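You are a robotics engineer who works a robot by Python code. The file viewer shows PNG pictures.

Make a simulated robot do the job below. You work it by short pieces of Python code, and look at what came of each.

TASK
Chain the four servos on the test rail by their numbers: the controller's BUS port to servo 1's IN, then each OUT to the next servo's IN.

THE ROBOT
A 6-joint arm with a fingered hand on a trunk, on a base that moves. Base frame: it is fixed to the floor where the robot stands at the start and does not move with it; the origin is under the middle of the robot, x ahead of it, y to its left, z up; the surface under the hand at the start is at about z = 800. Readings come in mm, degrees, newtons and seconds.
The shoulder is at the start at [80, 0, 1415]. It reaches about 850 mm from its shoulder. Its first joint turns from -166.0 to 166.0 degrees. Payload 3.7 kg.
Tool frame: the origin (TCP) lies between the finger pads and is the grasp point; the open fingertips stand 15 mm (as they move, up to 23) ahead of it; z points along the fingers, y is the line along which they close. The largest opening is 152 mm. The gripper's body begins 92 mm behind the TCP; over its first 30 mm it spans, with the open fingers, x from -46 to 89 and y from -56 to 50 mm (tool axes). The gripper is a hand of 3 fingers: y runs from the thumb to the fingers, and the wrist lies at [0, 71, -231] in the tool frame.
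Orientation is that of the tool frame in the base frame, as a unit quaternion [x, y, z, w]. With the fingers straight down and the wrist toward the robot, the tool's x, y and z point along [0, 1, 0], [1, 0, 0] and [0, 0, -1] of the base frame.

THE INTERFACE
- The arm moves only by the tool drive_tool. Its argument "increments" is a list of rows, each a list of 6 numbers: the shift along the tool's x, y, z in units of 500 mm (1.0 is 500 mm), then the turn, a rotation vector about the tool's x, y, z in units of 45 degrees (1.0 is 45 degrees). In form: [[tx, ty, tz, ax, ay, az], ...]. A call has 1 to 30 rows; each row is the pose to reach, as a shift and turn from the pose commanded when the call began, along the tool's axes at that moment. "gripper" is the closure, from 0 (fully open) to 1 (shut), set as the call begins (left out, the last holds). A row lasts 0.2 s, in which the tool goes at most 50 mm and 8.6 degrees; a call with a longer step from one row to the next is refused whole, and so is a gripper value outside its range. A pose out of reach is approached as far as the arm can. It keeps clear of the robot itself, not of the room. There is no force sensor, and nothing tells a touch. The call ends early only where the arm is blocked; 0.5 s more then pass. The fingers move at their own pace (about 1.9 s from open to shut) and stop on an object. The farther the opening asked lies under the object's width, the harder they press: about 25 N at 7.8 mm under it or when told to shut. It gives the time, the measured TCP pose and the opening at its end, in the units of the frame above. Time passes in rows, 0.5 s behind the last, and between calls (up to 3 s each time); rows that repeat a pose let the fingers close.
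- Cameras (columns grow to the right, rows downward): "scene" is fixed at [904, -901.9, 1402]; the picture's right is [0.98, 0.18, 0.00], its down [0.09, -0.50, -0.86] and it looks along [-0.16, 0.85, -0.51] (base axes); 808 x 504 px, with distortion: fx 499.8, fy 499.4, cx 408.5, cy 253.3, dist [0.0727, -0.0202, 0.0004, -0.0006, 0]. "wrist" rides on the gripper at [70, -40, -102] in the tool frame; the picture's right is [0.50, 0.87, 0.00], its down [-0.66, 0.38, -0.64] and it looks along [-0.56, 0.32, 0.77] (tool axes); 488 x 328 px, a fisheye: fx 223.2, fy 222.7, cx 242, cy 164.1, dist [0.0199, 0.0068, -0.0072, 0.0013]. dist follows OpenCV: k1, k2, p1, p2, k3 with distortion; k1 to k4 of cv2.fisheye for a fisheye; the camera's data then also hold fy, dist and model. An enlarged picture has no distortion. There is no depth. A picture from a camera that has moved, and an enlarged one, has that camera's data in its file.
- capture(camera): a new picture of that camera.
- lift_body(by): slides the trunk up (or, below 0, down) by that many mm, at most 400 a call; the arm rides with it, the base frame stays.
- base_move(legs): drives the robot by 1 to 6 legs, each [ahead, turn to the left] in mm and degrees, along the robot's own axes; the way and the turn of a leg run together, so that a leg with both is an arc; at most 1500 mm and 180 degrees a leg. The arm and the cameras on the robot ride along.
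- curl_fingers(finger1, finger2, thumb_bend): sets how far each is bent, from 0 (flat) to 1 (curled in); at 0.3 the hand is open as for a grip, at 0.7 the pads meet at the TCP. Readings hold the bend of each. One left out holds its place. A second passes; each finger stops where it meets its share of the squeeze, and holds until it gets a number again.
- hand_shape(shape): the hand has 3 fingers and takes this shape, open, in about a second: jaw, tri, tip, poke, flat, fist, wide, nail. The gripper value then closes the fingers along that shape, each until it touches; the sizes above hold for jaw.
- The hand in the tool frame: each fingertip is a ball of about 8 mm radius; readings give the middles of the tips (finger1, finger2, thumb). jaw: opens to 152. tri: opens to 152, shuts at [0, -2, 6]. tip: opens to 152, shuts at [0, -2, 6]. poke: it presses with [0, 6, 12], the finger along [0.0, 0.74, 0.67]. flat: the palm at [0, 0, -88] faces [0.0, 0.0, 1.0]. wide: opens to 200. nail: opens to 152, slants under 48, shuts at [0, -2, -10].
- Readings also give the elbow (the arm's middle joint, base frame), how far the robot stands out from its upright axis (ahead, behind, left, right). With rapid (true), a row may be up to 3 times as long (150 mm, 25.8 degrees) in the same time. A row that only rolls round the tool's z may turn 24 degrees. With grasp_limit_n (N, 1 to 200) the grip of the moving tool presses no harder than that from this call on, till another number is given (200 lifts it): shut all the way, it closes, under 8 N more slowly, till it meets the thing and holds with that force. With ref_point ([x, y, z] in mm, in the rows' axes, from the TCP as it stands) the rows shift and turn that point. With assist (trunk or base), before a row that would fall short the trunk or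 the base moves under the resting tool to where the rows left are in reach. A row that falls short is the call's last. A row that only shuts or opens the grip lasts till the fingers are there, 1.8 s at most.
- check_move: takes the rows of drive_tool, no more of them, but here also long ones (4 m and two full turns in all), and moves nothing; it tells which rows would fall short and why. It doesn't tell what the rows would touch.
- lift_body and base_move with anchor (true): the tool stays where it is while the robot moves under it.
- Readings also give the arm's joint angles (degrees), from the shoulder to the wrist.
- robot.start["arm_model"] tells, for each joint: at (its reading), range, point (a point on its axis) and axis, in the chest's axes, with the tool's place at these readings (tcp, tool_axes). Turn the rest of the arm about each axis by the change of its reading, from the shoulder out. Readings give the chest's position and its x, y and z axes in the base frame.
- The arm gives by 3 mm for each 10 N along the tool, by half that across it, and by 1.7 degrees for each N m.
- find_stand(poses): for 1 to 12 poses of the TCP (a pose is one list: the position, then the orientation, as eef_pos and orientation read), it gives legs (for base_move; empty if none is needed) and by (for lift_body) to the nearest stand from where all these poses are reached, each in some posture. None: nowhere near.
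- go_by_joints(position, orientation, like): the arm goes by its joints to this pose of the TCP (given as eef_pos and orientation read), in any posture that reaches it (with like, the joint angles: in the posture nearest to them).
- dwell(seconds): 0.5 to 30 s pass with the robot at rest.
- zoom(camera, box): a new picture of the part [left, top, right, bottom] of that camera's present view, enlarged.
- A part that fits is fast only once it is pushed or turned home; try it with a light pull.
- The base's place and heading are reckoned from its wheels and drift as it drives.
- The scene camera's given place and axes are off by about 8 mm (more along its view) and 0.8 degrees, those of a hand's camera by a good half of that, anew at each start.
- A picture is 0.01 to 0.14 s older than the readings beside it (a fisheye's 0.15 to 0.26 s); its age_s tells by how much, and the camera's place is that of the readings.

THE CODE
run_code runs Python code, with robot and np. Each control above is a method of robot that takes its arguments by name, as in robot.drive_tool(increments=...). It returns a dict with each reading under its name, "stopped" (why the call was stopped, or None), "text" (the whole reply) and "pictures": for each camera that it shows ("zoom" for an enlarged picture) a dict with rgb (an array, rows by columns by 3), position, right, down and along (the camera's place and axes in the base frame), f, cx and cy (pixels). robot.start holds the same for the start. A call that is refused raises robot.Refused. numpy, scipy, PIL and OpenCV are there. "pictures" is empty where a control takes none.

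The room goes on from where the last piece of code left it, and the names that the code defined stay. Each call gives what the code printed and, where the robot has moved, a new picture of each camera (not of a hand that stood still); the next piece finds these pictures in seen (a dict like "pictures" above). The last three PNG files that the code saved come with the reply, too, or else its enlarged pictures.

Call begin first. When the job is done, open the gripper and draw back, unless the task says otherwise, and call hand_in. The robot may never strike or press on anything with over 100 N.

Request:
begin()

```text
The code runs in /workdir/runs/start0.
time_s: 0.0
eef_pos: [496.5, -336.0, 1055.9]
orientation: [0.707, 0.707, 0.0, 0.0]
opening: 152.1
shape: jaw
bend: [0.3, 0.3, 0.3]
fingertips: [[73.5, 42.3, 6.2], [-72.6, 41.0, 5.9], [0.4, -83.7, 6.0]]
joint angles: [34.6, 75.7, 0.0, 4.8, -23.4, -113.2, -37.5]
elbow: [358.4, -193.0, 1362.5]
trunk travel left (down, up): [-775.0, 65.0]
robot x, y, heading: [2.6, 2.1, -0.0]
stands out: [629.0, 268.0, 304.0, 421.0]
chest position: [0.9, 0.5, 1414.7]
chest axes: [[1.0, 0.0, 0.0], [0.0, 1.0, 0.0001], [0.0, -0.0001, 1.0]]
at 0 s; pictures: scene, wrist
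```

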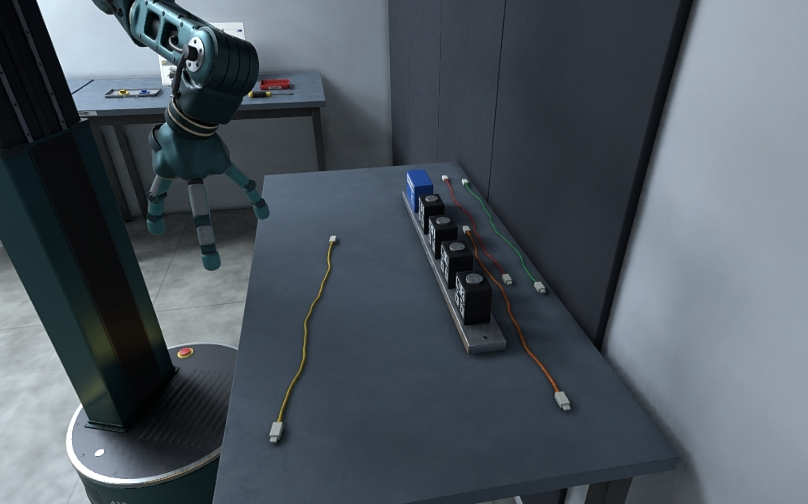

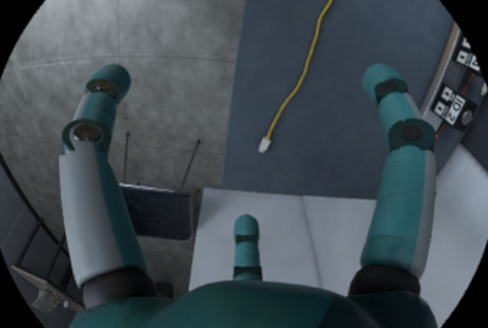

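```python
import json
print({k:(v if k not in('pictures',) else None) for k,v in robot.start.items()})
for c,p in robot.start['pictures'].items():
    print(c,{k:v for k,v in p.items() if k!='rgb'})
r=robot.zoom(camera='scene',box=[380,150,580,370])
print(r['text'])
print({k:v for k,v in r['pictures']['zoom'].items() if k!='rgb'}, r['pictures']['zoom']['rgb'].shape)
```

```text
{'stopped': None, 'text': 'time_s: 0.0\neef_pos: [496.5, -336.0, 1055.9]\norientation: [0.707, 0.707, 0.0, 0.0]\nopening: 152.1\nshape: jaw\nbend: [0.3, 0.3, 0.3]\nfingertips: [[73.5, 42.3, 6.2], [-72.6, 41.0, 5.9], [0.4, -83.7, 6.0]]\njoint angles: [34.6, 75.7, 0.0, 4.8, -23.4, -113.2, -37.5]\nelbow: [358.4, -193.0, 1362.5]\ntrunk travel left (down, up): [-775.0, 65.0]\nrobot x, y, heading: [2.6, 2.1, -0.0]\nstands out: [629.0, 268.0, 304.0, 421.0]\nchest position: [0.9, 0.5, 1414.7]\nchest axes: [[1.0, 0.0, 0.0], [0.0, 1.0, 0.0001], [0.0, -0.0001, 1.0]]', 'time_s': 0.0, 'eef_pos': [496.5, -336.0, 1055.9], 'orientation': [0.707, 0.707, 0.0, 0.0], 'opening': 152.1, 'shape': 'jaw', 'bend': [0.3, 0.3, 0.3], 'fingertips': [[73.5, 42.3, 6.2], [-72.6, 41.0, 5.9], [0.4, -83.7, 6.0]], 'joint angles': [34.6, 75.7, 0.0, 4.8, -23.4, -113.2, -37.5], 'elbow': [358.4, -193.0, 1362.5], 'trunk travel left (down, up)': [-775.0, 65.0], 'robot x, y, heading': [2.6, 2.1, -0.0], 'stands out': [629.0, 268.0, 304.0, 421.0], 'chest position': [0.9, 0.5, 1414.7], 'chest axes': [[1.0, 0.0, 0.0], [0.0, 1.0, 0.0001], [0.0, -0.0001, 1.0]], 'pictures': None, 'arm_model': {'at': [34.57, 75.68, 0.0, 4.75, -23.38, -113.23, -37.5], 'range': [[-164.0, 164.0], [-66.0, 124.0], [0.0, 0.0], [2.0, 147.0], [-164.0, 164.0], [-115.0, 55.0], [-172.0, 172.0]], 'point': [[79.9, 0.2, 98.3], [79.9, 0.2, 0.1], [161.6, -56.1, -25.2], [359.4, -192.4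, -50.3], [422.6, -235.9, -98.8], [567.1, -335.5, -128.4], [522.1, -335.5, -182.0]], 'axis': [[0.0, -0.0001, -1.0], [-0.5674, -0.8235, 0.0001], [0.0, 0.0, 0.0], [-0.5674, -0.8235, 0.0001], [0.812, -0.5595, -0.166], [-0.4665, -0.7932, 0.3915], [-0.6426, -0.0002, -0.7662]], 'slides': [False, False, False, False, False, False, False], 'tcp': [496.5, -335.6, -358.9], 'tool_axes': [[0.0, 1.0, -0.0003], [1.0, 0.0, 0.0002], [0.0002, -0.0003, -1.0]]}}
scene {'position': array([ 904. , -901.9, 1402. ]), 'right': array([0.9834, 0.1816, 0.    ]), 'down': array([ 0.0919, -0.4976, -0.8626]), 'along': array([-0.1566,  0.8482, -0.506 ]), 'f': 499.8, 'cx': 408.5, 'cy': 253.3, 'fy': 499.4, 'dist': array([ 0.0727, -0.0202,  0.0004, -0.0006,  0.    ]), 'model': 'radial', 'age_s': 0.087}
wrist {'position': array([ 456.5, -266.7, 1156.6]), 'right': array([ 0.8661,  0.4999, -0.0012]), 'down': array([ 0.3829, -0.6619,  0.6443]), 'along': array([ 0.3213, -0.5585, -0.7647]), 'f': 223.2, 'cx': 242.0, 'cy': 164.1, 'fy': 222.7, 'dist': array([ 0.0199,  0.0068, -0.0072,  0.0013]), 'model': 'fisheye', 'age_s': 0.19}
2.31 times; it has an f, cx and cy of its own
{'position': array([ 904. , -901.9, 1402. ]), 'right': array([0.9834, 0.1816, 0.    ]), 'down': array([ 0.0919, -0.4976, -0.8626]), 'along': array([-0.1566,  0.8482, -0.506 ]), 'f': 1154.1, 'cx': 240.3, 'cy': 238.0, 'age_s': 0.087} (507, 808, 3)
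at 0 s; pictures: 002_zoom.png
```

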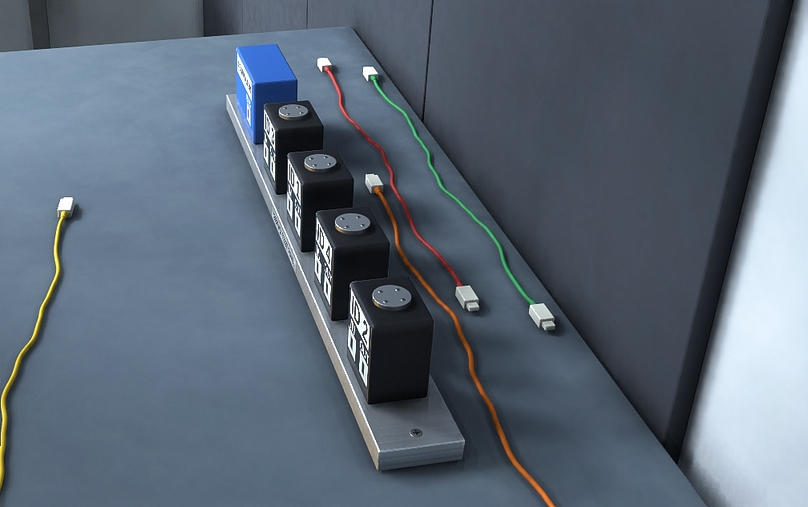

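```python
import numpy as np, cv2
from scipy.spatial.transform import Rotation as Rot
from PIL import Image
np.set_printoptions(precision=1,suppress=True)
def ray(p,u,v):
    K=np.array([[p['f'],0,p['cx']],[0,p.get('fy',p['f']),p['cy']],[0,0,1.]])
    pt=np.array([[[u,v]]],float)
    m=p.get('model')
    if m=='fisheye': x,y=cv2.fisheye.undistortPoints(pt,K,np.array(p['dist'],float))[0,0]
    elif m=='radial': x,y=cv2.undistortPoints(pt,K,np.array(p['dist'],float))[0,0]
    else: x,y=(u-p['cx'])/p['f'],(v-p['cy'])/p.get('fy',p['f'])
    d=np.array(p['right'])*x+np.array(p['down'])*y+np.array(p['along'])
    return np.array(p['position'],float),d/np.linalg.norm(d)
def onz(p,u,v,z):
    o,d=ray(p,u,v); return o+d*(z-o[2])/d[2]
def proj(p,P):
    P=np.atleast_2d(np.array(P,float))
    Rm=np.array([p['right'],p['down'],p['along']])
    c=(P-np.array(p['position']))@Rm.T
    K=np.array([[p['f'],0,p['cx']],[0,p.get('fy',p['f']),p['cy']],[0,0,1.]])
    m=p.get('model')
    if m=='fisheye':
        r=np.hypot(c[:,0],c[:,1]);th=np.arctan2(r,c[:,2]);k=p['dist']
        td=th*(1+k[0]*th**2+k[1]*th**4+k[2]*th**6+k[3]*th**8)
        return np.c_[K[0,0]*td*c[:,0]/r+K[0,2],K[1,1]*td*c[:,1]/r+K[1,2]]
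    d=np.array(p['dist'],float) if m=='radial' else np.zeros(5)
    return cv2.projectPoints(c,np.zeros(3),np.zeros(3),K,d)[0][:,0]
def tri(rays):
    A=np.zeros((3,3));b=np.zeros(3)
    for o,d in rays:
        M=np.eye(3)-np.outer(d,d);A+=M;b+=M@o
    P=np.linalg.solve(A,b)
    return P,[round(float(np.linalg.norm(np.cross(P-o,d))),2) for o,d in rays]
S=robot.start['pictures']['scene'];W=robot.start['pictures']['wrist']
for n,uv in dict(y1=(333,240),y2=(276,433),o1=(466,230),o2=(563,402),r1=(445,178),r2=(507,279),g1=(465,182),g2=(540,288),railFL=(469,354),railFR=(506,350),railBL=(402,197),tBL=(265,176),tBR=(457,162),tFR=(679,457),tL=(215,503)).items():
    print(n,onz(S,*uv,800))
print(tri([ray(S,276,433),ray(W,264,145)]))
for b in ([380,150,480,230],[420,230,520,330],[240,400,320,460]):
    robot.zoom(camera='scene',box=b)
```

```text
y1 [521.  137.5 800. ]
y2 [ 621.6 -439.2  800. ]
o1 [842.2 251.3 800. ]
o2 [1039.4 -301.7  800. ]
r1 [746.  596.6 800. ]
r2 [949.3  37.2 800. ]
g1 [811.7 574.6 800. ]
g2 [1018.2   14.9  800. ]
railFL [ 886.7 -219.3  800. ]
railFR [ 950.6 -196.5  800. ]
railBL [639.4 426.1 800. ]
tBL [177.2 505.2 800. ]
tBR [769.1 749.3 800. ]
tFR [1186.5 -372.2  800. ]
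tL [ 590.3 -552.9  800. ]
(array([ 620.6, -452.7,  811.3]), [7.86, 7.86])
at 0 s; pictures: 003_zoom.png, 004_zoom.png, 005_zoom.png
```

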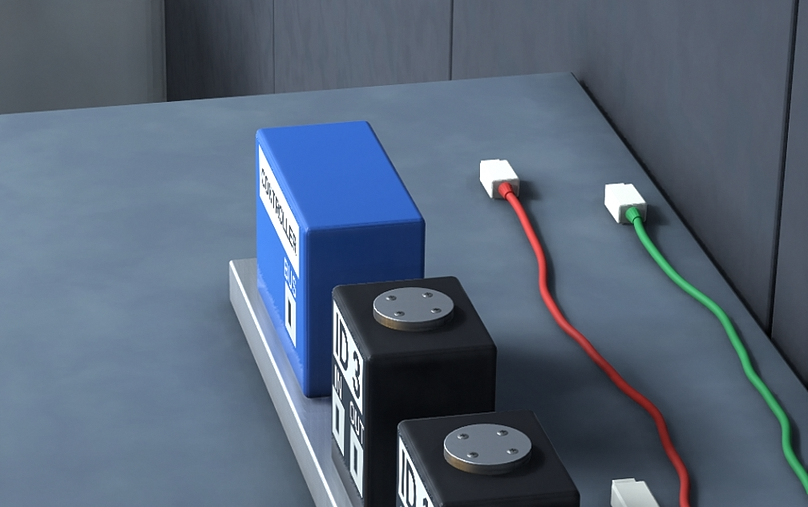

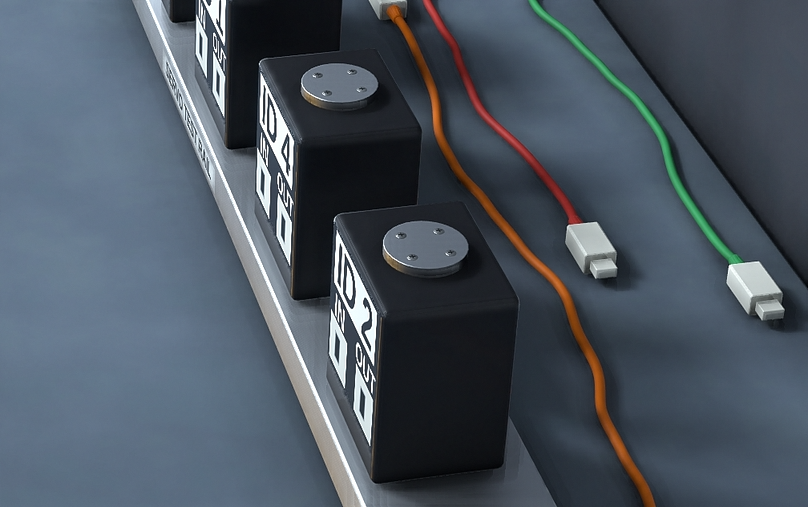

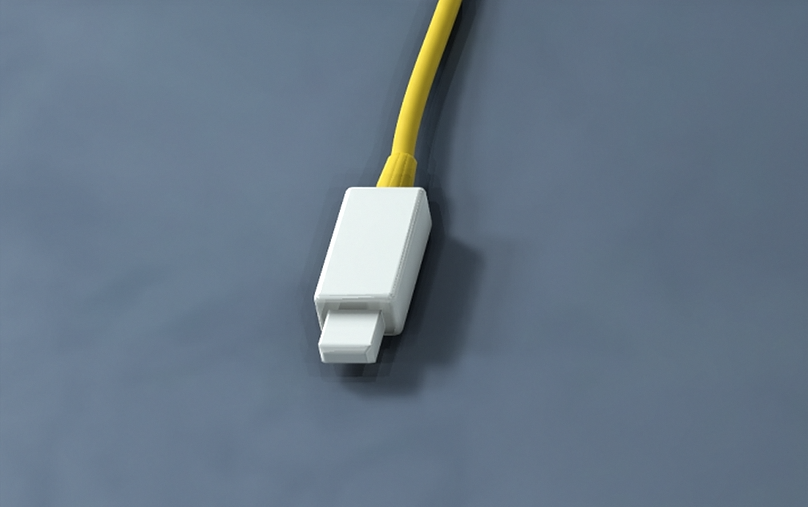

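```python
import time,datetime
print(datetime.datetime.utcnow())
Z=[[0]*6]
for sh in ['jaw','tri','tip','nail']:
    r=robot.hand_shape(shape=sh)
    print(sh,r['opening'],r['fingertips'],r['bend'])
    for g in [0.5,0.7,0.8,0.9,1.0]:
        r=robot.drive_tool(increments=Z*3,gripper=g)
        print('  ',g,r['opening'],r['fingertips'],r['bend'])
    if sh=='tip': pt=robot.zoom(camera='scene',box=[110,100,310,290])
print(r.keys())
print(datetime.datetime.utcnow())
```

```text
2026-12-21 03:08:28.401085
jaw 152.1 [[73.5, 42.3, 6.2], [-72.6, 41.0, 5.9], [0.4, -83.7, 6.0]] [0.3, 0.3, 0.3]
   0.5 75.4 [[39.9, 22.7, 5.7], [-39.9, 23.4, 5.8], [0.1, -45.5, 6.3]] [0.5, 0.5, 0.5]
   0.7 45.2 [[25.6, 15.0, 5.9], [-26.3, 14.9, 6.6], [-0.7, -31.1, 7.2]] [0.58, 0.58, 0.58]
   0.8 29.3 [[20.8, 11.3, 5.5], [-20.0, 11.3, 6.6], [-0.7, -22.4, 6.0]] [0.62, 0.62, 0.62]
   0.9 15.2 [[13.2, 8.4, 5.6], [-13.0, 8.1, 5.7], [-0.3, -15.5, 5.9]] [0.67, 0.67, 0.66]
   1.0 0.0 [[5.9, 2.5, 5.9], [-6.0, 2.8, 6.5], [0.4, -6.1, 6.5]] [0.71, 0.71, 0.7]
tri 142.8 [[68.2, 39.2, 9.1], [-67.4, 38.4, 8.9], [1.4, -78.5, 7.9]] [0.33, 0.33, 0.33]
   0.5 75.6 [[39.8, 23.0, 6.5], [-40.3, 23.7, 5.8], [-0.1, -45.9, 6.0]] [0.5, 0.5, 0.5]
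   0.7 45.6 [[27.1, 14.6, 6.2], [-27.1, 15.6, 6.3], [-0.2, -31.0, 6.1]] [0.58, 0.58, 0.58]
   0.8 28.7 [[19.1, 11.3, 6.0], [-18.2, 10.7, 6.1], [-0.4, -22.9, 5.9]] [0.63, 0.63, 0.62]
   0.9 15.0 [[12.7, 8.6, 6.7], [-12.4, 8.3, 5.4], [-0.4, -15.4, 6.0]] [0.66, 0.66, 0.66]
   1.0 0.1 [[4.9, 2.7, 6.4], [-5.6, 3.6, 6.0], [-0.4, -6.2, 6.0]] [0.71, 0.71, 0.7]
tip 143.3 [[71.1, 40.2, 7.9], [-70.5, 39.3, 7.7], [-0.3, -78.0, 9.2]] [0.32, 0.32, 0.33]
   0.5 75.8 [[39.9, 22.4, 5.5], [-40.1, 23.1, 5.4], [0.3, -45.6, 6.3]] [0.5, 0.5, 0.5]
   0.7 44.2 [[25.0, 15.5, 6.1], [-26.6, 15.7, 5.8], [0.4, -30.8, 6.5]] [0.58, 0.58, 0.58]
   0.8 29.3 [[19.4, 10.5, 5.6], [-20.2, 10.8, 6.1], [-0.5, -23.4, 5.7]] [0.62, 0.62, 0.62]
   0.9 15.8 [[12.9, 8.2, 6.0], [-12.6, 8.1, 5.6], [-0.9, -16.8, 6.1]] [0.66, 0.66, 0.66]
   1.0 0.0 [[5.8, 2.5, 5.8], [-5.5, 2.7, 5.5], [0.2, -6.1, 6.1]] [0.71, 0.71, 0.7]
nail 142.9 [[69.4, 39.8, 7.9], [-69.3, 40.3, 8.3], [-0.3, -79.7, 7.7]] [0.32, 0.32, 0.32]
   0.5 75.1 [[39.3, 23.3, 7.1], [-40.2, 22.0, 6.6], [0.1, -47.2, 5.7]] [0.5, 0.5, 0.5]
   0.7 47.2 [[25.3, 15.1, -10.6], [-25.8, 15.0, -10.7], [0.4, -31.0, -8.5]] [0.63, 0.63, 0.49]
   0.8 28.8 [[19.6, 10.8, -10.5], [-20.0, 11.0, -9.7], [0.3, -23.6, -10.3]] [0.68, 0.68, 0.54]
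   0.9 15.7 [[13.5, 7.1, -10.2], [-14.4, 9.0, -10.3], [1.0, -15.8, -10.0]] [0.72, 0.72, 0.58]
   1.0 0.0 [[6.4, 3.2, -10.3], [-6.3, 3.5, -9.8], [-0.4, -5.4, -9.6]] [0.76, 0.76, 0.89]
dict_keys(['stopped', 'text', 'time_s', 'eef_pos', 'orientation', 'opening', 'shape', 'bend', 'fingertips', 'joint angles', 'elbow', "joints allow a turn about the tool's z of", 'trunk travel left (down, up)', 'robot x, y, heading', 'stands out', 'chest position', 'chest axes', 'pictures'])
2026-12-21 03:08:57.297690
at 37 s; pictures: scene, wrist, 024_zoom.png
```

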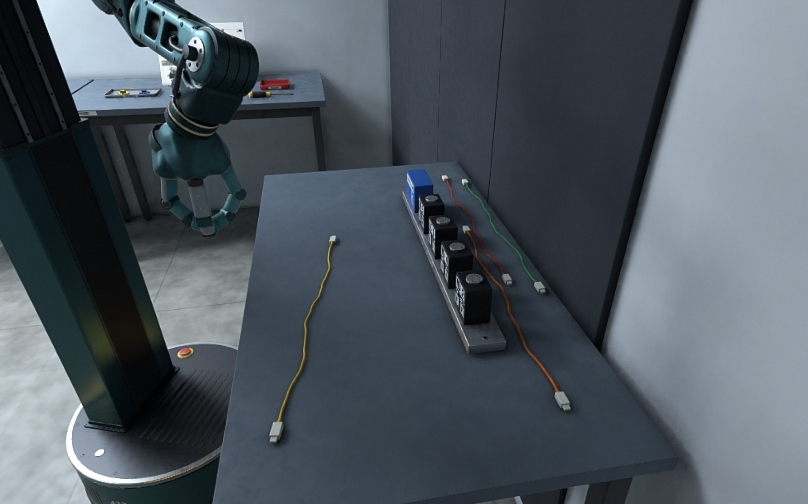

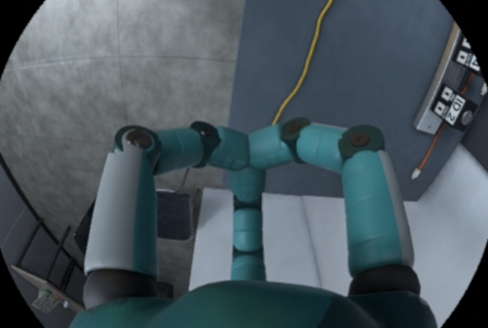

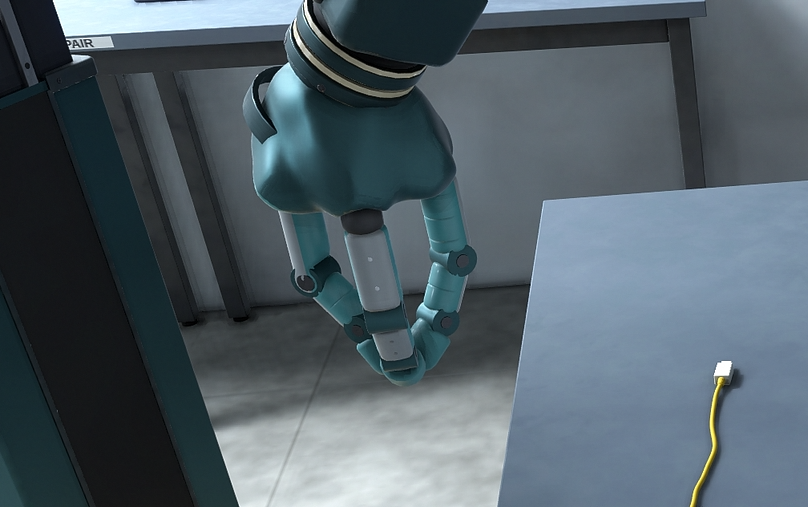

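```python
r=robot.hand_shape(shape='jaw')
for b in [0,0.15,0.3,0.5,0.6,0.7,0.8,0.9,1.0]:
    r=robot.curl_fingers(finger1=0.3,finger2=0.3,thumb_bend=b)
    print(b,r['fingertips'],r['bend'],r['opening'])
    if b in(0,1.0): robot.zoom(camera='scene',box=[110,100,310,290])
r=robot.hand_shape(shape='poke');print(r['fingertips'],r['bend'])
robot.zoom(camera='scene',box=[110,100,310,290])
r=robot.hand_shape(shape='jaw')
print(r['text'])
```

```text
0 [[73.5, 41.7, 6.7], [-72.3, 42.7, 5.9], [0.8, -115.7, -14.9]] [0.3, 0.3, 0.0] 160.9
0.15 [[73.5, 41.7, 6.7], [-72.3, 42.7, 5.9], [0.0, -102.8, -2.5]] [0.3, 0.3, 0.14] 146.9
0.3 [[73.5, 41.7, 6.7], [-72.3, 42.7, 5.9], [-0.4, -84.3, 6.5]] [0.3, 0.3, 0.3] 131.3
0.5 [[73.5, 41.7, 6.7], [-72.3, 42.7, 5.9], [-0.9, -63.2, 10.5]] [0.3, 0.3, 0.33] 113.9
0.6 [[73.5, 41.7, 6.7], [-72.3, 42.7, 5.9], [0.9, -25.5, 4.3]] [0.3, 0.3, 0.6] 85.7
0.7 [[73.5, 41.7, 6.7], [-72.3, 42.7, 5.9], [0.4, -8.2, 5.4]] [0.3, 0.3, 0.7] 74.4
0.8 [[73.5, 41.7, 6.7], [-72.3, 42.7, 5.9], [0.4, 9.8, -5.9]] [0.3, 0.3, 0.79] 66.6
0.9 [[73.5, 41.7, 6.7], [-72.3, 42.7, 5.9], [-1.2, 21.8, -23.0]] [0.3, 0.3, 0.94] 66.3
1.0 [[73.5, 41.7, 6.7], [-72.3, 42.7, 5.9], [-0.5, 29.2, -42.7]] [0.3, 0.3, 1.0] 74.3
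[[16.3, 8.5, -31.3], [-15.9, 9.3, -29.5], [-0.3, 2.5, 6.2]] [0.78, 0.77, 0.92]
time_s: 50.0
eef_pos: [496.5, -336.0, 1055.9]
orientation: [0.707, 0.707, 0.0, 0.0]
opening: 151.0
shape: jaw
bend: [0.31, 0.31, 0.3]
fingertips: [[71.0, 40.7, 6.8], [-72.0, 40.7, 6.5], [0.4, -82.5, 7.2]]
joint angles: [34.6, 75.7, 0.0, 4.8, -23.4, -113.2, -37.5]
elbow: [358.4, -193.0, 1362.5]
trunk travel left (down, up): [-775.0, 65.0]
robot x, y, heading: [2.6, 2.1, -0.0]
stands out: [629.0, 268.0, 304.0, 420.0]
chest position: [0.9, 0.5, 1414.7]
chest axes: [[1.0, 0.0, 0.0], [0.0, 1.0, 0.0001], [0.0, -0.0001, 1.0]]
at 50 s; pictures: scene, wrist, 034_zoom.png, 043_zoom.png, 045_zoom.png
```

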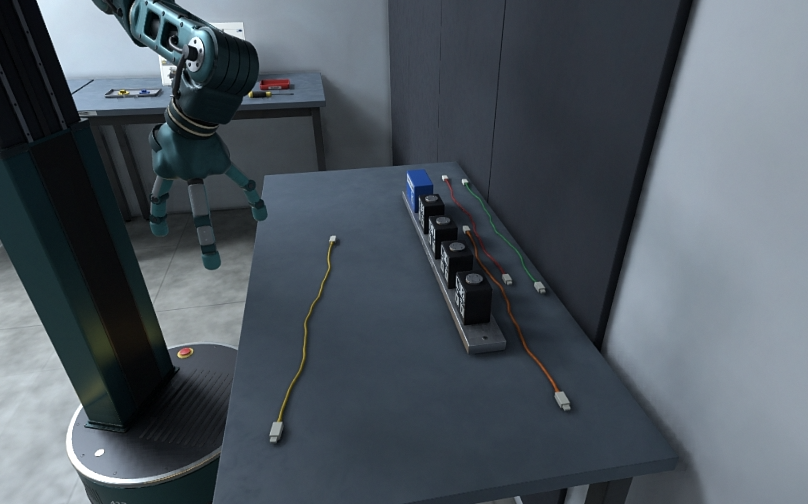

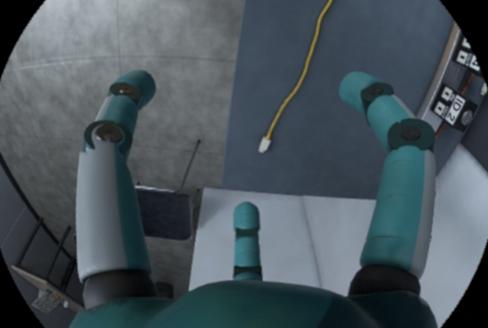

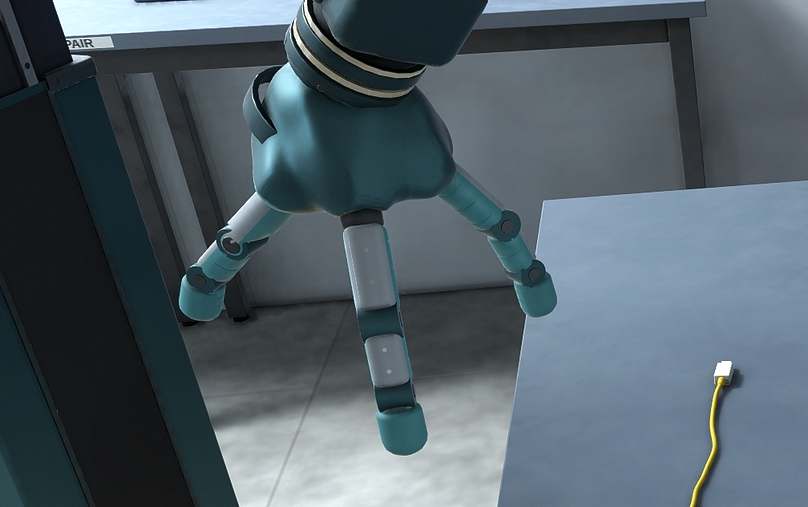

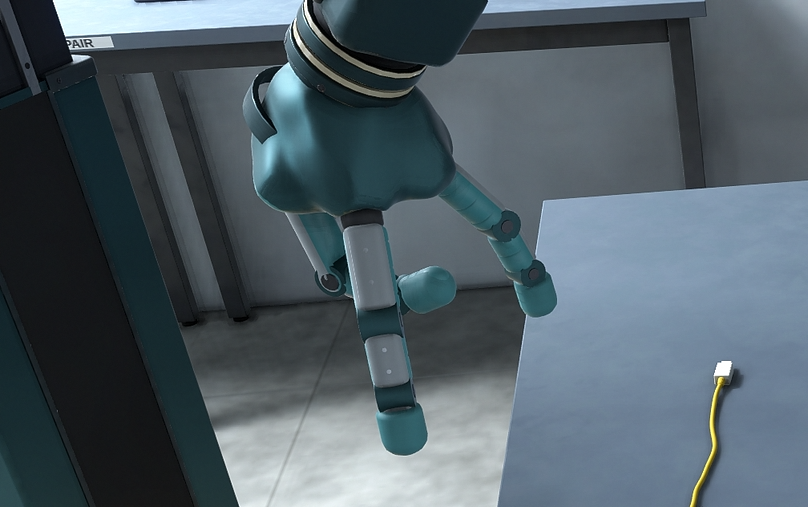

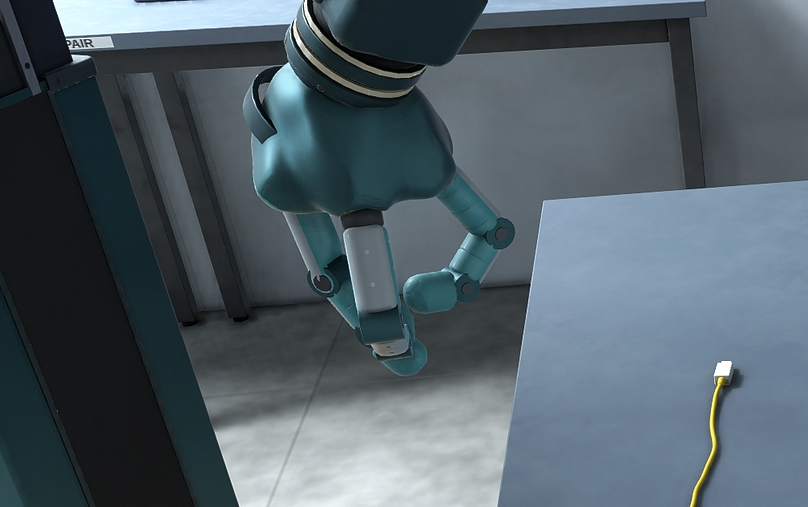

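```python
from scipy.optimize import least_squares
AM=robot.start['arm_model']
JA=np.array(AM['at']);JP=np.array(AM['point']);JX=np.array(AM['axis']);JR=np.array(AM['range'])
IDX=[0,1,3,4,5,6]
R0m=np.array(AM['tool_axes']).T
def fk(q):
    Rm=np.eye(3);t=np.zeros(3);pts=[]
    for i in IDX:
        Ri=Rot.from_rotvec(JX[i]/np.linalg.norm(JX[i])*np.radians(q[i]-JA[i])).as_matrix()
        pts.append(Rm@JP[i]+t)
        t=t+Rm@(JP[i]-Ri@JP[i]);Rm=Rm@Ri
    return Rm@np.array(AM['tcp'])+t,Rm@R0m,pts
def ik(p,Rm,q0,chest,head):
    Rc=Rot.from_euler('z',head,degrees=True).as_matrix()
    pl=Rc.T@(np.array(p)-chest);Rl=Rc.T@Rm
    def f(x):
        q=np.zeros(7);q[IDX]=x;a,b,_=fk(q)
        return np.r_[a-pl,200*Rot.from_matrix(b.T@Rl).as_rotvec()]
    x0=np.clip(np.array(q0,float)[IDX],JR[IDX,0]+1e-3,JR[IDX,1]-1e-3)
    s=least_squares(f,x0,bounds=(JR[IDX,0],JR[IDX,1]),max_nfev=60)
    q=np.zeros(7);q[IDX]=s.x
    return q,float(np.linalg.norm(s.fun))
ST={}
def upd(r):
    ST['r']=r;ST['p']=np.array(r['eef_pos']);ST['R']=Rot.from_quat(r['orientation']).as_matrix()
    ST['q']=np.array(r['joint angles']);ST['chest']=np.array(r['chest position']);ST['head']=r['robot x, y, heading'][2]
    if r.get('stopped'): print('STOPPED:',r['stopped'])
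    return r
upd(r)
CMD={'p':ST['p'].copy(),'R':Rot.from_quat([0.7071,0.7071,0,0]).as_matrix()}
def sync(): CMD['p']=ST['p'].copy();CMD['R']=ST['R'].copy()
TH=np.radians(21.1)
def axes():
    return np.array([np.cos(TH),np.sin(TH),0]),np.array([-np.sin(TH),np.cos(TH),0])
N,L=axes();UP=np.array([0,0,1.])
def T(n,l,z): return N*n+L*l+UP*z
def toT(P): P=np.array(P);return np.array([P@N,P@L,P@UP]).T
def ori(az,yaw=0,tilt=0,roll=0):
    # tool azimuth az points along table direction yaw (0=N, +=left); tilt: fingers lean toward that direction
    f=np.cos(np.radians(yaw))*N+np.sin(np.radians(yaw))*L; s=np.cross(UP,f)
    a=np.radians(az);ft=np.array([np.cos(a),np.sin(a),0]);zt=np.array([0,0,1.])
    Rm=np.c_[f,s,UP]@np.c_[ft,np.cross(-zt,ft),-zt].T
    return Rot.from_rotvec(f*np.radians(roll)).as_matrix()@Rot.from_rotvec(-s*np.radians(tilt)).as_matrix()@Rm
def rows_to(p,Rm,step=35,astep=6,p0=None,R0=None):
    p0=CMD['p'] if p0 is None else p0;R0=CMD['R'] if R0 is None else R0
    d=R0.T@(np.array(p)-p0);rv=np.degrees(Rot.from_matrix(R0.T@Rm).as_rotvec())
    n=int(max(1,np.ceil(np.linalg.norm(d)/step),np.ceil(np.linalg.norm(rv)/astep)))
    return [list(np.r_[d*k/n/500,rv*k/n/45]) for k in range(1,n+1)]
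def brief():
    print('tcp(T)',toT(ST['p']),'err',toT(ST['p']-CMD['p']),'%.2f deg'%np.degrees(Rot.from_matrix(ST['R'].T@CMD['R']).magnitude()),'q',ST['q'],'open',ST['r']['opening'])
def go(p=None,Rm=None,step=35,astep=6,hold=0,quiet=False,**kw):
    p=CMD['p'] if p is None else np.array(p,float);Rm=CMD['R'] if Rm is None else Rm
    while True:
        rows=rows_to(p,Rm,step,astep)
        last=len(rows)+hold<=30
        rows=rows+[rows[-1]]*hold if last else rows[:min(25,len(rows))]
        r=upd(robot.drive_tool(increments=rows,**kw))
        e=np.array(rows[-1]);CMD['p']=CMD['p']+CMD['R']@e[:3]*500;CMD['R']=CMD['R']@Rot.from_rotvec(np.radians(e[3:]*45)).as_matrix()
        if r['stopped']:
            brief();print(r['text']);sync();raise RuntimeError('stopped')
        if last:break
    if not quiet:brief()
    return r
def simpath(way,q=None,chest=None,head=None,p0=None,R0=None,verbose=True):
    q=ST['q'] if q is None else q;chest=ST['chest'] if chest is None else chest;head=ST['head'] if head is None else head
    p0=CMD['p'] if p0 is None else p0;R0=CMD['R'] if R0 is None else R0
    for p,Rm in way:
        worst=0;jump=0
        for e in rows_to(p,Rm,40,8,p0,R0):
            e=np.array(e);q2,er=ik(p0+R0@e[:3]*500,R0@Rot.from_rotvec(np.radians(e[3:]*45)).as_matrix(),q,chest,head)
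            jump=max(jump,abs(q2-q).max());q=q2;worst=max(worst,er)
        if verbose:print('  sim',toT(p),'q',q,'worst %.1f jump %.0f'%(worst,jump))
        p0,R0=np.array(p),Rm
    return q
print(ori(90,-21.1))
for az in (90,150,180,210,270):
  for tl in (20,40):
    print(az,tl);simpath([(T(560,-300,1000),ori(az,0,tl)),(T(620,-250,900),ori(az,0,tl))],chest=np.array([1,0,1300.]))
```

```text
[[ 0.  1.  0.]
 [ 1. -0.  0.]
 [ 0.  0. -1.]]
90 20
  sim [ 560. -300. 1000.] q [   8.8   83.2    0.     2.   -10.5 -110.3  -32.3] worst 42.6 jump 10
  sim [ 620. -250.  900.] q [  1.5  73.8   0.    2.   -7.6 -95.2 -22. ] worst 29.8 jump 4
90 40
  sim [ 560. -300. 1000.] q [  14.3   82.2    0.     2.    -0.1 -101.4  -39.8] worst 80.6 jump 10
  sim [ 620. -250.  900.] q [  5.6  72.1   0.    2.    0.5 -84.4 -29.1] worst 74.9 jump 5
150 20
  sim [ 560. -300. 1000.] q [  4.1  82.7   0.    2.  -31.9 -88.8 -79.2] worst 73.6 jump 12
  sim [ 620. -250.  900.] q [ -3.7  72.5   0.    2.  -34.5 -76.9 -63.2] worst 66.0 jump 4
150 40
  sim [ 560. -300. 1000.] q [  9.2  82.4   0.    2.  -20.7 -79.1 -81.1] worst 120.8 jump 11
  sim [ 620. -250.  900.] q [ -1.1  70.9   0.    2.  -30.  -65.7 -59.3] worst 113.9 jump 6
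180 20
  sim [ 560. -300. 1000.] q [   4.6   82.6    0.     2.   -30.6  -73.8 -105.1] worst 96.7 jump 12
  sim [ 620. -250.  900.] q [ -4.   71.7   0.    2.  -39.8 -62.2 -85.3] worst 89.1 jump 5
180 40
  sim [ 560. -300. 1000.] q [  11.    81.7    0.     2.   -15.7  -62.3 -110.4] worst 143.2 jump 11
  sim [ 620. -250.  900.] q [ -1.7  69.2   0.    2.  -39.2 -50.  -77. ] worst 136.3 jump 10
210 20
  sim [ 560. -300. 1000.] q [   8.4   82.5    0.     2.   -13.8  -58.9 -141.6] worst 115.1 jump 13
  sim [ 620. -250.  900.] q [  -1.5   71.2    0.     2.   -31.4  -44.2 -117.4] worst 107.9 jump 7
210 40
  sim [ 560. -300. 1000.] q [  19.7   78.5    0.     2.    25.4  -46.4 -170.1] worst 159.6 jump 24
  sim [ 620. -250.  900.] q [   6.    66.5    0.     2.    -6.   -21.  -134.8] worst 150.2 jump 17
270 20
  sim [ 560. -300. 1000.] q [ 20.1  79.6   0.    2.   48.8 -65.7 121.7] worst 106.9 jump 12
  sim [ 620. -250.  900.] q [ 10.5  69.    0.    2.   53.  -44.6 116.3] worst 101.6 jump 6
270 40
  sim [ 560. -300. 1000.] q [ 30.1  69.    0.    2.   86.7 -74.8  87.2] worst 125.9 jump 11
  sim [ 620. -250.  900.] q [ 19.5  56.9   0.    2.  103.4 -59.1  66.1] worst 119.8 jump 6
at 50 s; pictures: none, as the robot has not moved
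```

```python
def iks(p,Rm,chest=None,head=None):
    chest=ST['chest'] if chest is None else chest;head=ST['head'] if head is None else head
    out=[]
    for q5,q6,q7 in [(0,-70,0),(0,-70,-120),(0,-70,120),(140,40,0),(-140,40,0),(0,30,0),(90,-40,90),(-90,-40,-90)]:
        q,e=ik(p,Rm,[0,40,0,50,q5,q6,q7],chest,head)
        if e<1 and not any(abs(q-o).max()<2 for o in out): out.append(q)
    return out
for az in (90,150,180,210,270):
  for tl in (20,40):
    print(az,tl,iks(T(560,-250,1000),ori(az,0,tl)),iks(T(620,-250,900),ori(az,0,tl)))
rows=rows_to(T(560,-250,1000),ori(150,0,30))
print(robot.check_move(increments=rows)['text'])
```

```text
90 20 [] []
90 40 [] [array([  5.1,  39.1,   0. ,  47.6,   0. , -86.7, -26.2])]
150 20 [array([  -1. ,   33.1,    0. ,   82.4,  -33.3, -102.6,  -85.1])] [array([ -3.3,  46.2,   0. ,  34.8, -34.1, -74.9, -64.3])]
150 40 [array([  2.7,  20.1,   0. ,  98.2, -24.2, -88.8, -77.5])] [array([ -0.3,  27.8,   0. ,  63.3, -28.4, -65.7, -62.5])]
180 20 [array([  -0.7,   26.7,    0. ,   91.1,  -30.8,  -85.4, -109.7])] [array([ -3.1,  35.9,   0. ,  52.4, -36.9, -62.1, -90.7])]
180 40 [array([   3.1,   14.3,    0. ,  101.9,  -24.6,  -67.6, -100. ])] [array([ -0.2,  22.4,   0. ,  67.4, -36. , -46.3, -80.8]), array([ -0.2,  22.4,   0. ,  67.4, 144. ,  46.3,  99.2])]
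210 20 [array([   2.2,   21.7,    0. ,   96.8,  -18. ,  -69. , -138. ])] [array([  -0.7,   29.6,    0. ,   61.4,  -27.6,  -44.6, -122.2]), array([ -0.7,  29.5,   0. ,  61.4, 152.4,  44.6,  57.8])]
210 40 [array([   6.3,    9.9,    0. ,  102.9,  -12.3,  -46.2, -130.7])] [array([   2.4,   18.8,    0. ,   68.2,  -33.1,  -23.3, -106.9]), array([  2.4,  18.8,   0. ,  68.1, 146.9,  23.3,  73.1])]
270 20 [array([ 12.1,  20.9,   0. ,  95.2,  31.7, -64.5, 147.1])] [array([  7.9,  28.9,   0. ,  59.9,  40.9, -39.9, 130.9]), array([   7.9,   28.9,    0. ,   59.9, -139. ,   39.9,  -49.2])]
270 40 [array([ 17.1,  10.8,   0. ,  96.6,  56.8, -46.6, 125.9]), array([  17. ,   10.8,    0. ,   96.6, -123.2,   46.6,  -54.1])] [array([ 11.8,  21. ,   0. ,  59.5,  86.2, -32.5,  88.1]), array([ 11.8,  21. ,   0. ,  59.5, -93.8,  32.4, -91.9])]
would fall short: row 1, 2, 3, 4, 5, 6, 7, 8, 9, 10, 11, 12, 13, 14, 15 (row 1: joint 3 at its end (1 is at the shoulder); short by 18.0 mm and 5.0 degrees; another posture of the arm reaches the last pose; with assist the robot looks for a place from which the rows are in reach)
fingertips at the last pose, as now bent (base frame): [[557.0, 23.0, 973.0], [683.0, -5.0, 1035.0], [608.0, -109.0, 973.0]]
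at 50 s; pictures: scene, wrist
```

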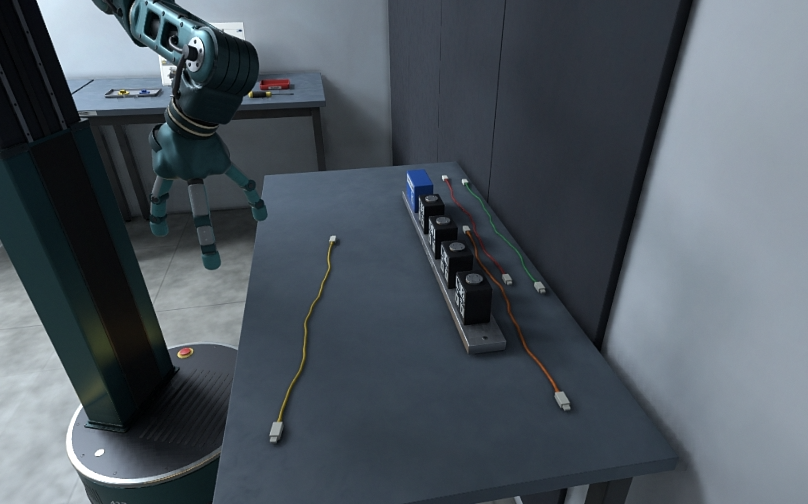

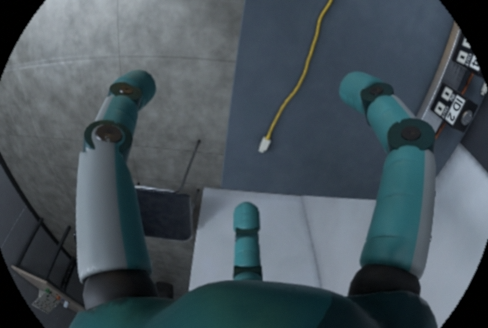

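```python
def gj(p,Rm,like=None):
    kw={} if like is None else {'like':[float(x) for x in like]}
    r=upd(robot.go_by_joints(position=[float(x) for x in p],orientation=[float(x) for x in Rot.from_matrix(Rm).as_quat()],**kw))
    CMD['p']=np.array(p,float);CMD['R']=Rm.copy();brief();return r
p=T(560,-250,1020);Rm=ori(150,0,25)
qs=iks(p,Rm);print(qs)
r=gj(p,Rm,qs[0]);print(r['text'])
a,b,_=fk(ST['q']);print(a+ST['chest']-ST['p'])
```

```text
[array([  -0.2,   31. ,    0. ,   89.8,  -31.5, -103.1,  -85.4])]
tcp(T) [ 560.5 -250.7 1020.1] err [ 0.5 -0.7  0.1] 0.24 deg q [  -0.3   31.     0.    89.5  -31.6 -103.   -85.2] open 150.9
time_s: 53.0
eef_pos: [613.2, -32.1, 1020.1]
orientation: [0.075, 0.974, 0.092, 0.194]
opening: 150.9
shape: jaw
bend: [0.3, 0.3, 0.31]
fingertips: [[73.5, 42.2, 6.5], [-71.5, 41.8, 5.6], [-0.3, -84.4, 5.6]]
joint angles: [-0.3, 31.0, 0.0, 89.5, -31.6, -103.0, -85.2]
elbow: [287.4, 2.1, 1139.6]
trunk travel left (down, up): [-775.0, 65.0]
robot x, y, heading: [2.6, 2.1, -0.0]
stands out: [699.0, 268.0, 304.0, 304.0]
chest position: [0.5, 0.2, 1415.4]
chest axes: [[1.0, 0.0, 0.0], [0.0, 1.0, 0.0], [0.0, 0.0, 1.0]]
[-0.6  0.8 -0.3]
at 53 s; pictures: scene, wrist
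```

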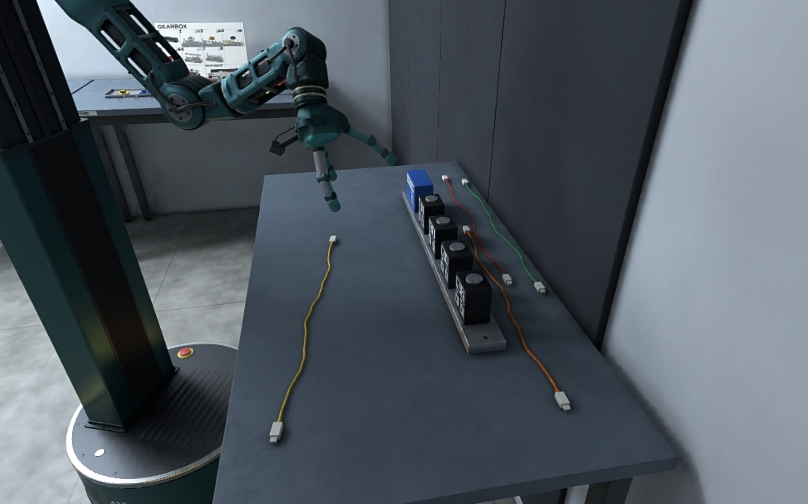

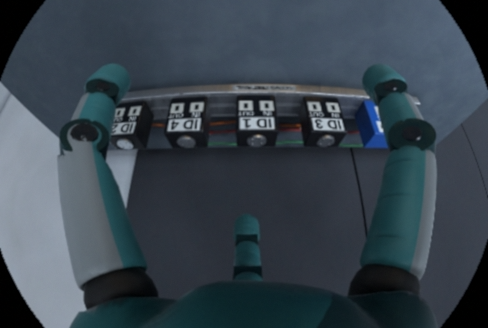

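```python
PICS={}
def cap(name=None,cam='wrist'):
    p=robot.capture(camera=cam)['pictures'][cam];p['tcp']=ST['p'].copy();p['Rt']=ST['R'].copy()
    if name:PICS[name]=p
    return p
def zm(box,name=None,cam='wrist'):
    p=robot.zoom(camera=cam,box=[int(round(x)) for x in box])['pictures']['zoom'];p['tcp']=ST['p'].copy();p['Rt']=ST['R'].copy()
    if name:PICS[name]=p
    return p
cap('w0');zm([160,60,360,170],'z0')
go(T(640,-180,890),ori(150,0,25))
robot.dwell(seconds=0.5)
cap('w1');p=zm([160,70,340,200],'z1');print(p['rgb'].shape,p['f'],p['along'],PICS['w1']['along'])
```

```text
tcp(T) [ 640.9 -180.2  889.2] err [ 0.9 -0.2 -0.8] 0.07 deg q [-10.9  42.1   0.   39.7 -34.1 -75.7 -55.5] open 150.9
(488, 488, 3) 538.8 [ 0.8  0.3 -0.4] [ 0.8  0.3 -0.4]
at 55 s; pictures: scene, wrist, 053_zoom.png, 057_zoom.png
```

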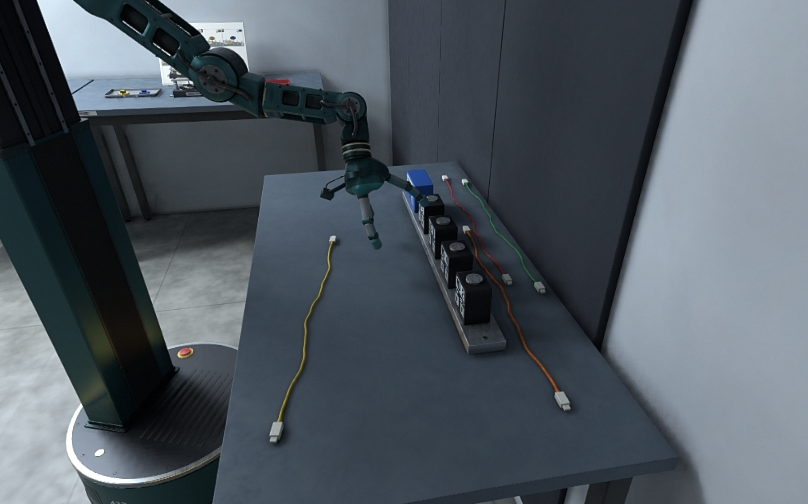

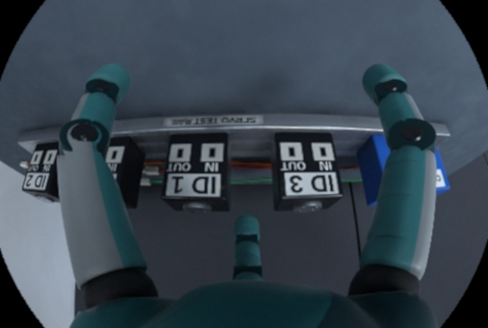

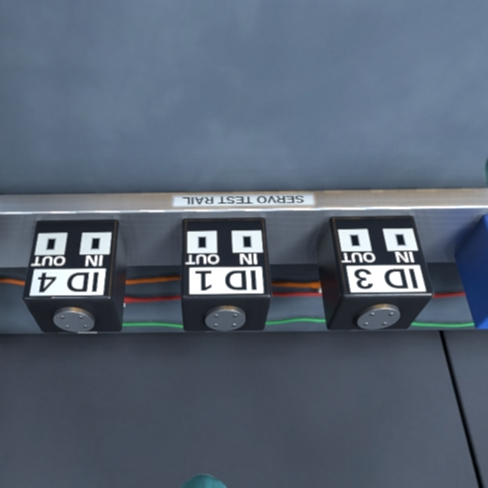

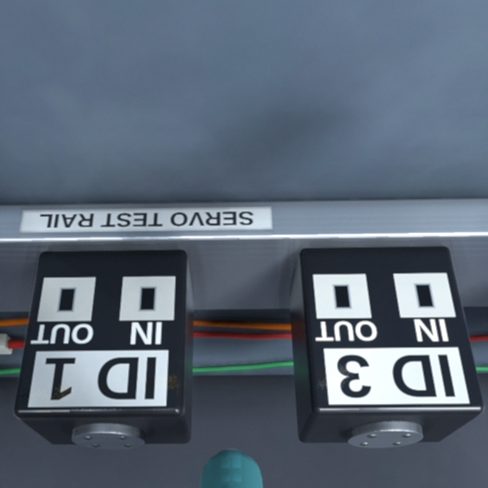

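```python
p=zm([168,130,228,190],'z1a');print(p['f'])
p=zm([276,130,336,190],'z1b')
go(T(660,-300,870),ori(150,0,35))
cap('w2');
p=zm([160,90,330,220],'z2')
```

```text
1721.6
tcp(T) [ 649.8 -254.8  877.9] err [-10.2  45.2   7.9] 3.75 deg q [ -2.4  51.1   0.   16.  -37.1 -53.8 -50.2] open 150.9
at 56 s; pictures: scene, wrist, 059_zoom.png, 060_zoom.png, 063_zoom.png
```

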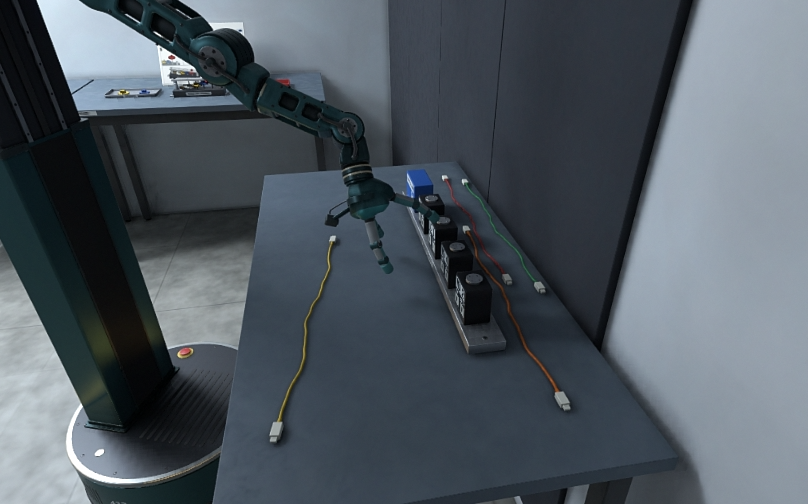

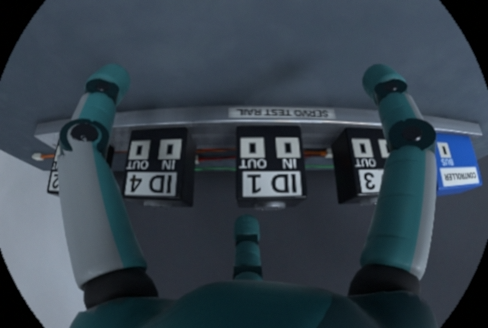

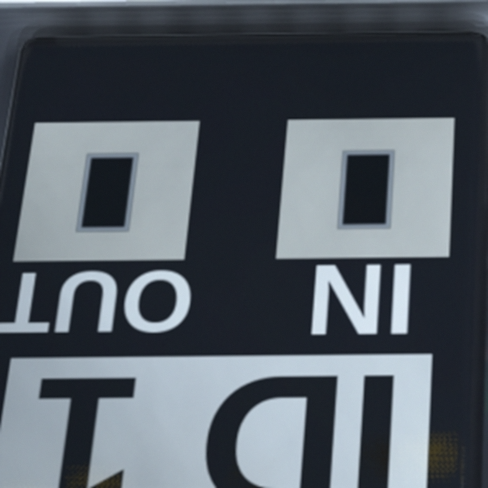

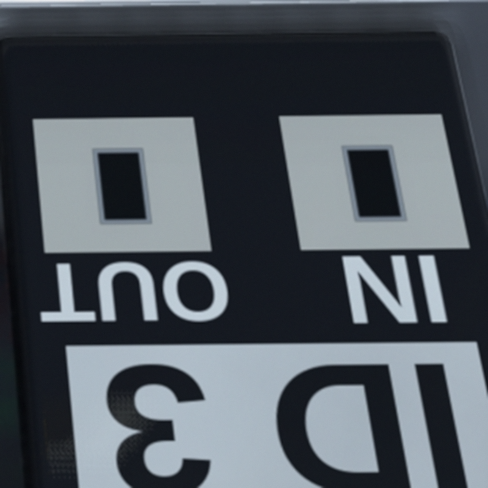

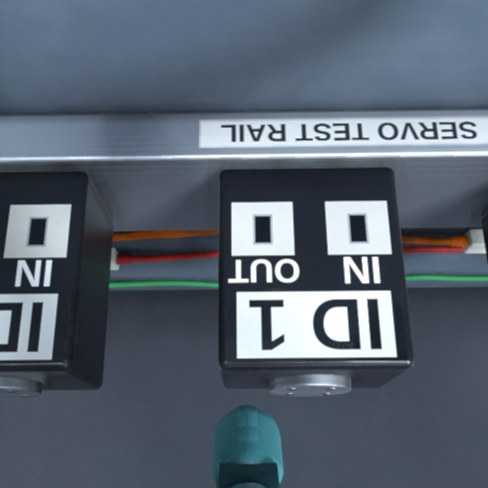

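```python
print(ST['r']['text'])
sync()
def go(p=None,Rm=None,step=35,astep=6,hold=0,quiet=False,tol=6,**kw):
    p=CMD['p'] if p is None else np.array(p,float);Rm=CMD['R'] if Rm is None else Rm
    while True:
        rows=rows_to(p,Rm,step,astep)
        last=len(rows)+hold<=30
        rows=rows+[rows[-1]]*hold if last else rows[:min(25,len(rows))]
        r=upd(robot.drive_tool(increments=rows,**kw))
        e=np.array(rows[-1]);CMD['p']=CMD['p']+CMD['R']@e[:3]*500;CMD['R']=CMD['R']@Rot.from_rotvec(np.radians(e[3:]*45)).as_matrix()
        if r['stopped'] or np.linalg.norm(ST['p']-CMD['p'])>tol or 'short' in r['text']:
            brief();print(r['text']);sync();raise RuntimeError('stopped or short')
        if last:break
    if not quiet:brief()
    return r
def lift(by,anchor=False):
    r=upd(robot.lift_body(by=by,anchor=anchor))
    if not anchor: sync()
    brief();print('chest',ST['chest']);return r
P=PICS
for nm,a,b,c in [('1OUT',(107,192),(263,229),(201,242)),('1IN',(366,189),(358,228),(247,241))]:
    X,e=tri([ray(P['z1a'],*a),ray(P['z2'],*b),ray(P['z0'],*c)]);print(nm,toT(X),e)
X,e=tri([ray(P['z1b'],122,186),ray(P['z0'],354,240)]);print('3OUT',toT(X),e)
X,e=tri([ray(P['z1b'],374,183),ray(P['z0'],400,239)]);print('3IN',toT(X),e)
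X,e=tri([ray(P['z2'],37,231),ray(P['z0'],96,243)]);print('4IN',toT(X),e)
def onn(p,u,v,n):
    o,d=ray(p,u,v);return o+d*(n-o@N)/(d@N)
nn=toT(tri([ray(P['z1a'],366,189),ray(P['z2'],358,228),ray(P['z0'],247,241)])[0])[0]
for k,uv in dict(h1=(347,154),h2=(389,154),h3=(342,224),h4=(386,224),c1=(341,149),c2=(395,149),c3=(336,229),c4=(391,229),f1=(288,119),f2=(455,117),f3=(276,259),f4=(449,257),bl=(25,37),br=(484,33)).items(): print(k,toT(onn(P['z1a'],*uv,nn)))
print(toT(onn(P['z2'],220,368,nn)),toT(onn(P['z2'],412,366,nn)))
```

```text
time_s: 56.5
eef_pos: [698.0, -3.8, 877.9]
orientation: [0.074, 0.96, 0.116, 0.243]
opening: 150.9
shape: jaw
bend: [0.3, 0.3, 0.31]
fingertips: [[73.5, 42.2, 6.5], [-71.5, 41.8, 5.6], [-0.3, -84.4, 5.6]]
joint angles: [-2.4, 51.1, 0.0, 16.0, -37.1, -53.8, -50.2]
elbow: [368.3, 12.5, 1228.0]
out of reach, approached as far as the arm can: row 3 (row 3: the arm is stretched; short by 16.0 mm and 1.0 degrees)
joints allow a turn about the tool's z of: [0.0, -70.0]
trunk travel left (down, up): [-775.0, 65.0]
robot x, y, heading: [2.6, 2.1, -0.0]
stands out: [784.0, 268.0, 304.0, 304.0]
chest position: [0.5, -0.4, 1414.4]
chest axes: [[1.0, 0.0, 0.0001], [0.0, 1.0, -0.0001], [-0.0001, 0.0001, 1.0]]
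1OUT [ 723.8 -245.2  842.1] [0.76, 0.81, 0.94]
1IN [ 722.8 -211.1  842. ] [0.9, 0.81, 1.25]
3OUT [ 721.3 -130.7  842.6] [0.8, 0.8]
3IN [720.7 -96.7 842.3] [0.93, 0.93]
4IN [ 726.2 -325.5  841.5] [1.13, 1.13]
h1 [ 722.8 -214.7  837. ]
h2 [ 722.8 -209.2  837. ]
h3 [ 722.8 -214.7  847.3]
h4 [ 722.8 -209.1  847.3]
c1 [ 722.8 -215.6  836.3]
c2 [ 722.8 -208.5  836.3]
c3 [ 722.8 -215.5  848.1]
c4 [ 722.8 -208.4  848.1]
f1 [ 722.8 -222.9  831.7]
f2 [ 722.8 -200.7  831.4]
f3 [ 722.8 -222.9  852.3]
f4 [ 722.8 -200.8  852.1]
bl [ 722.8 -259.7  818.8]
br [ 722.8 -197.3  818.3]
[ 722.8 -260.   891.1] [ 722.8 -196.7  890.4]
at 56 s; pictures: none, as the robot has not moved
```

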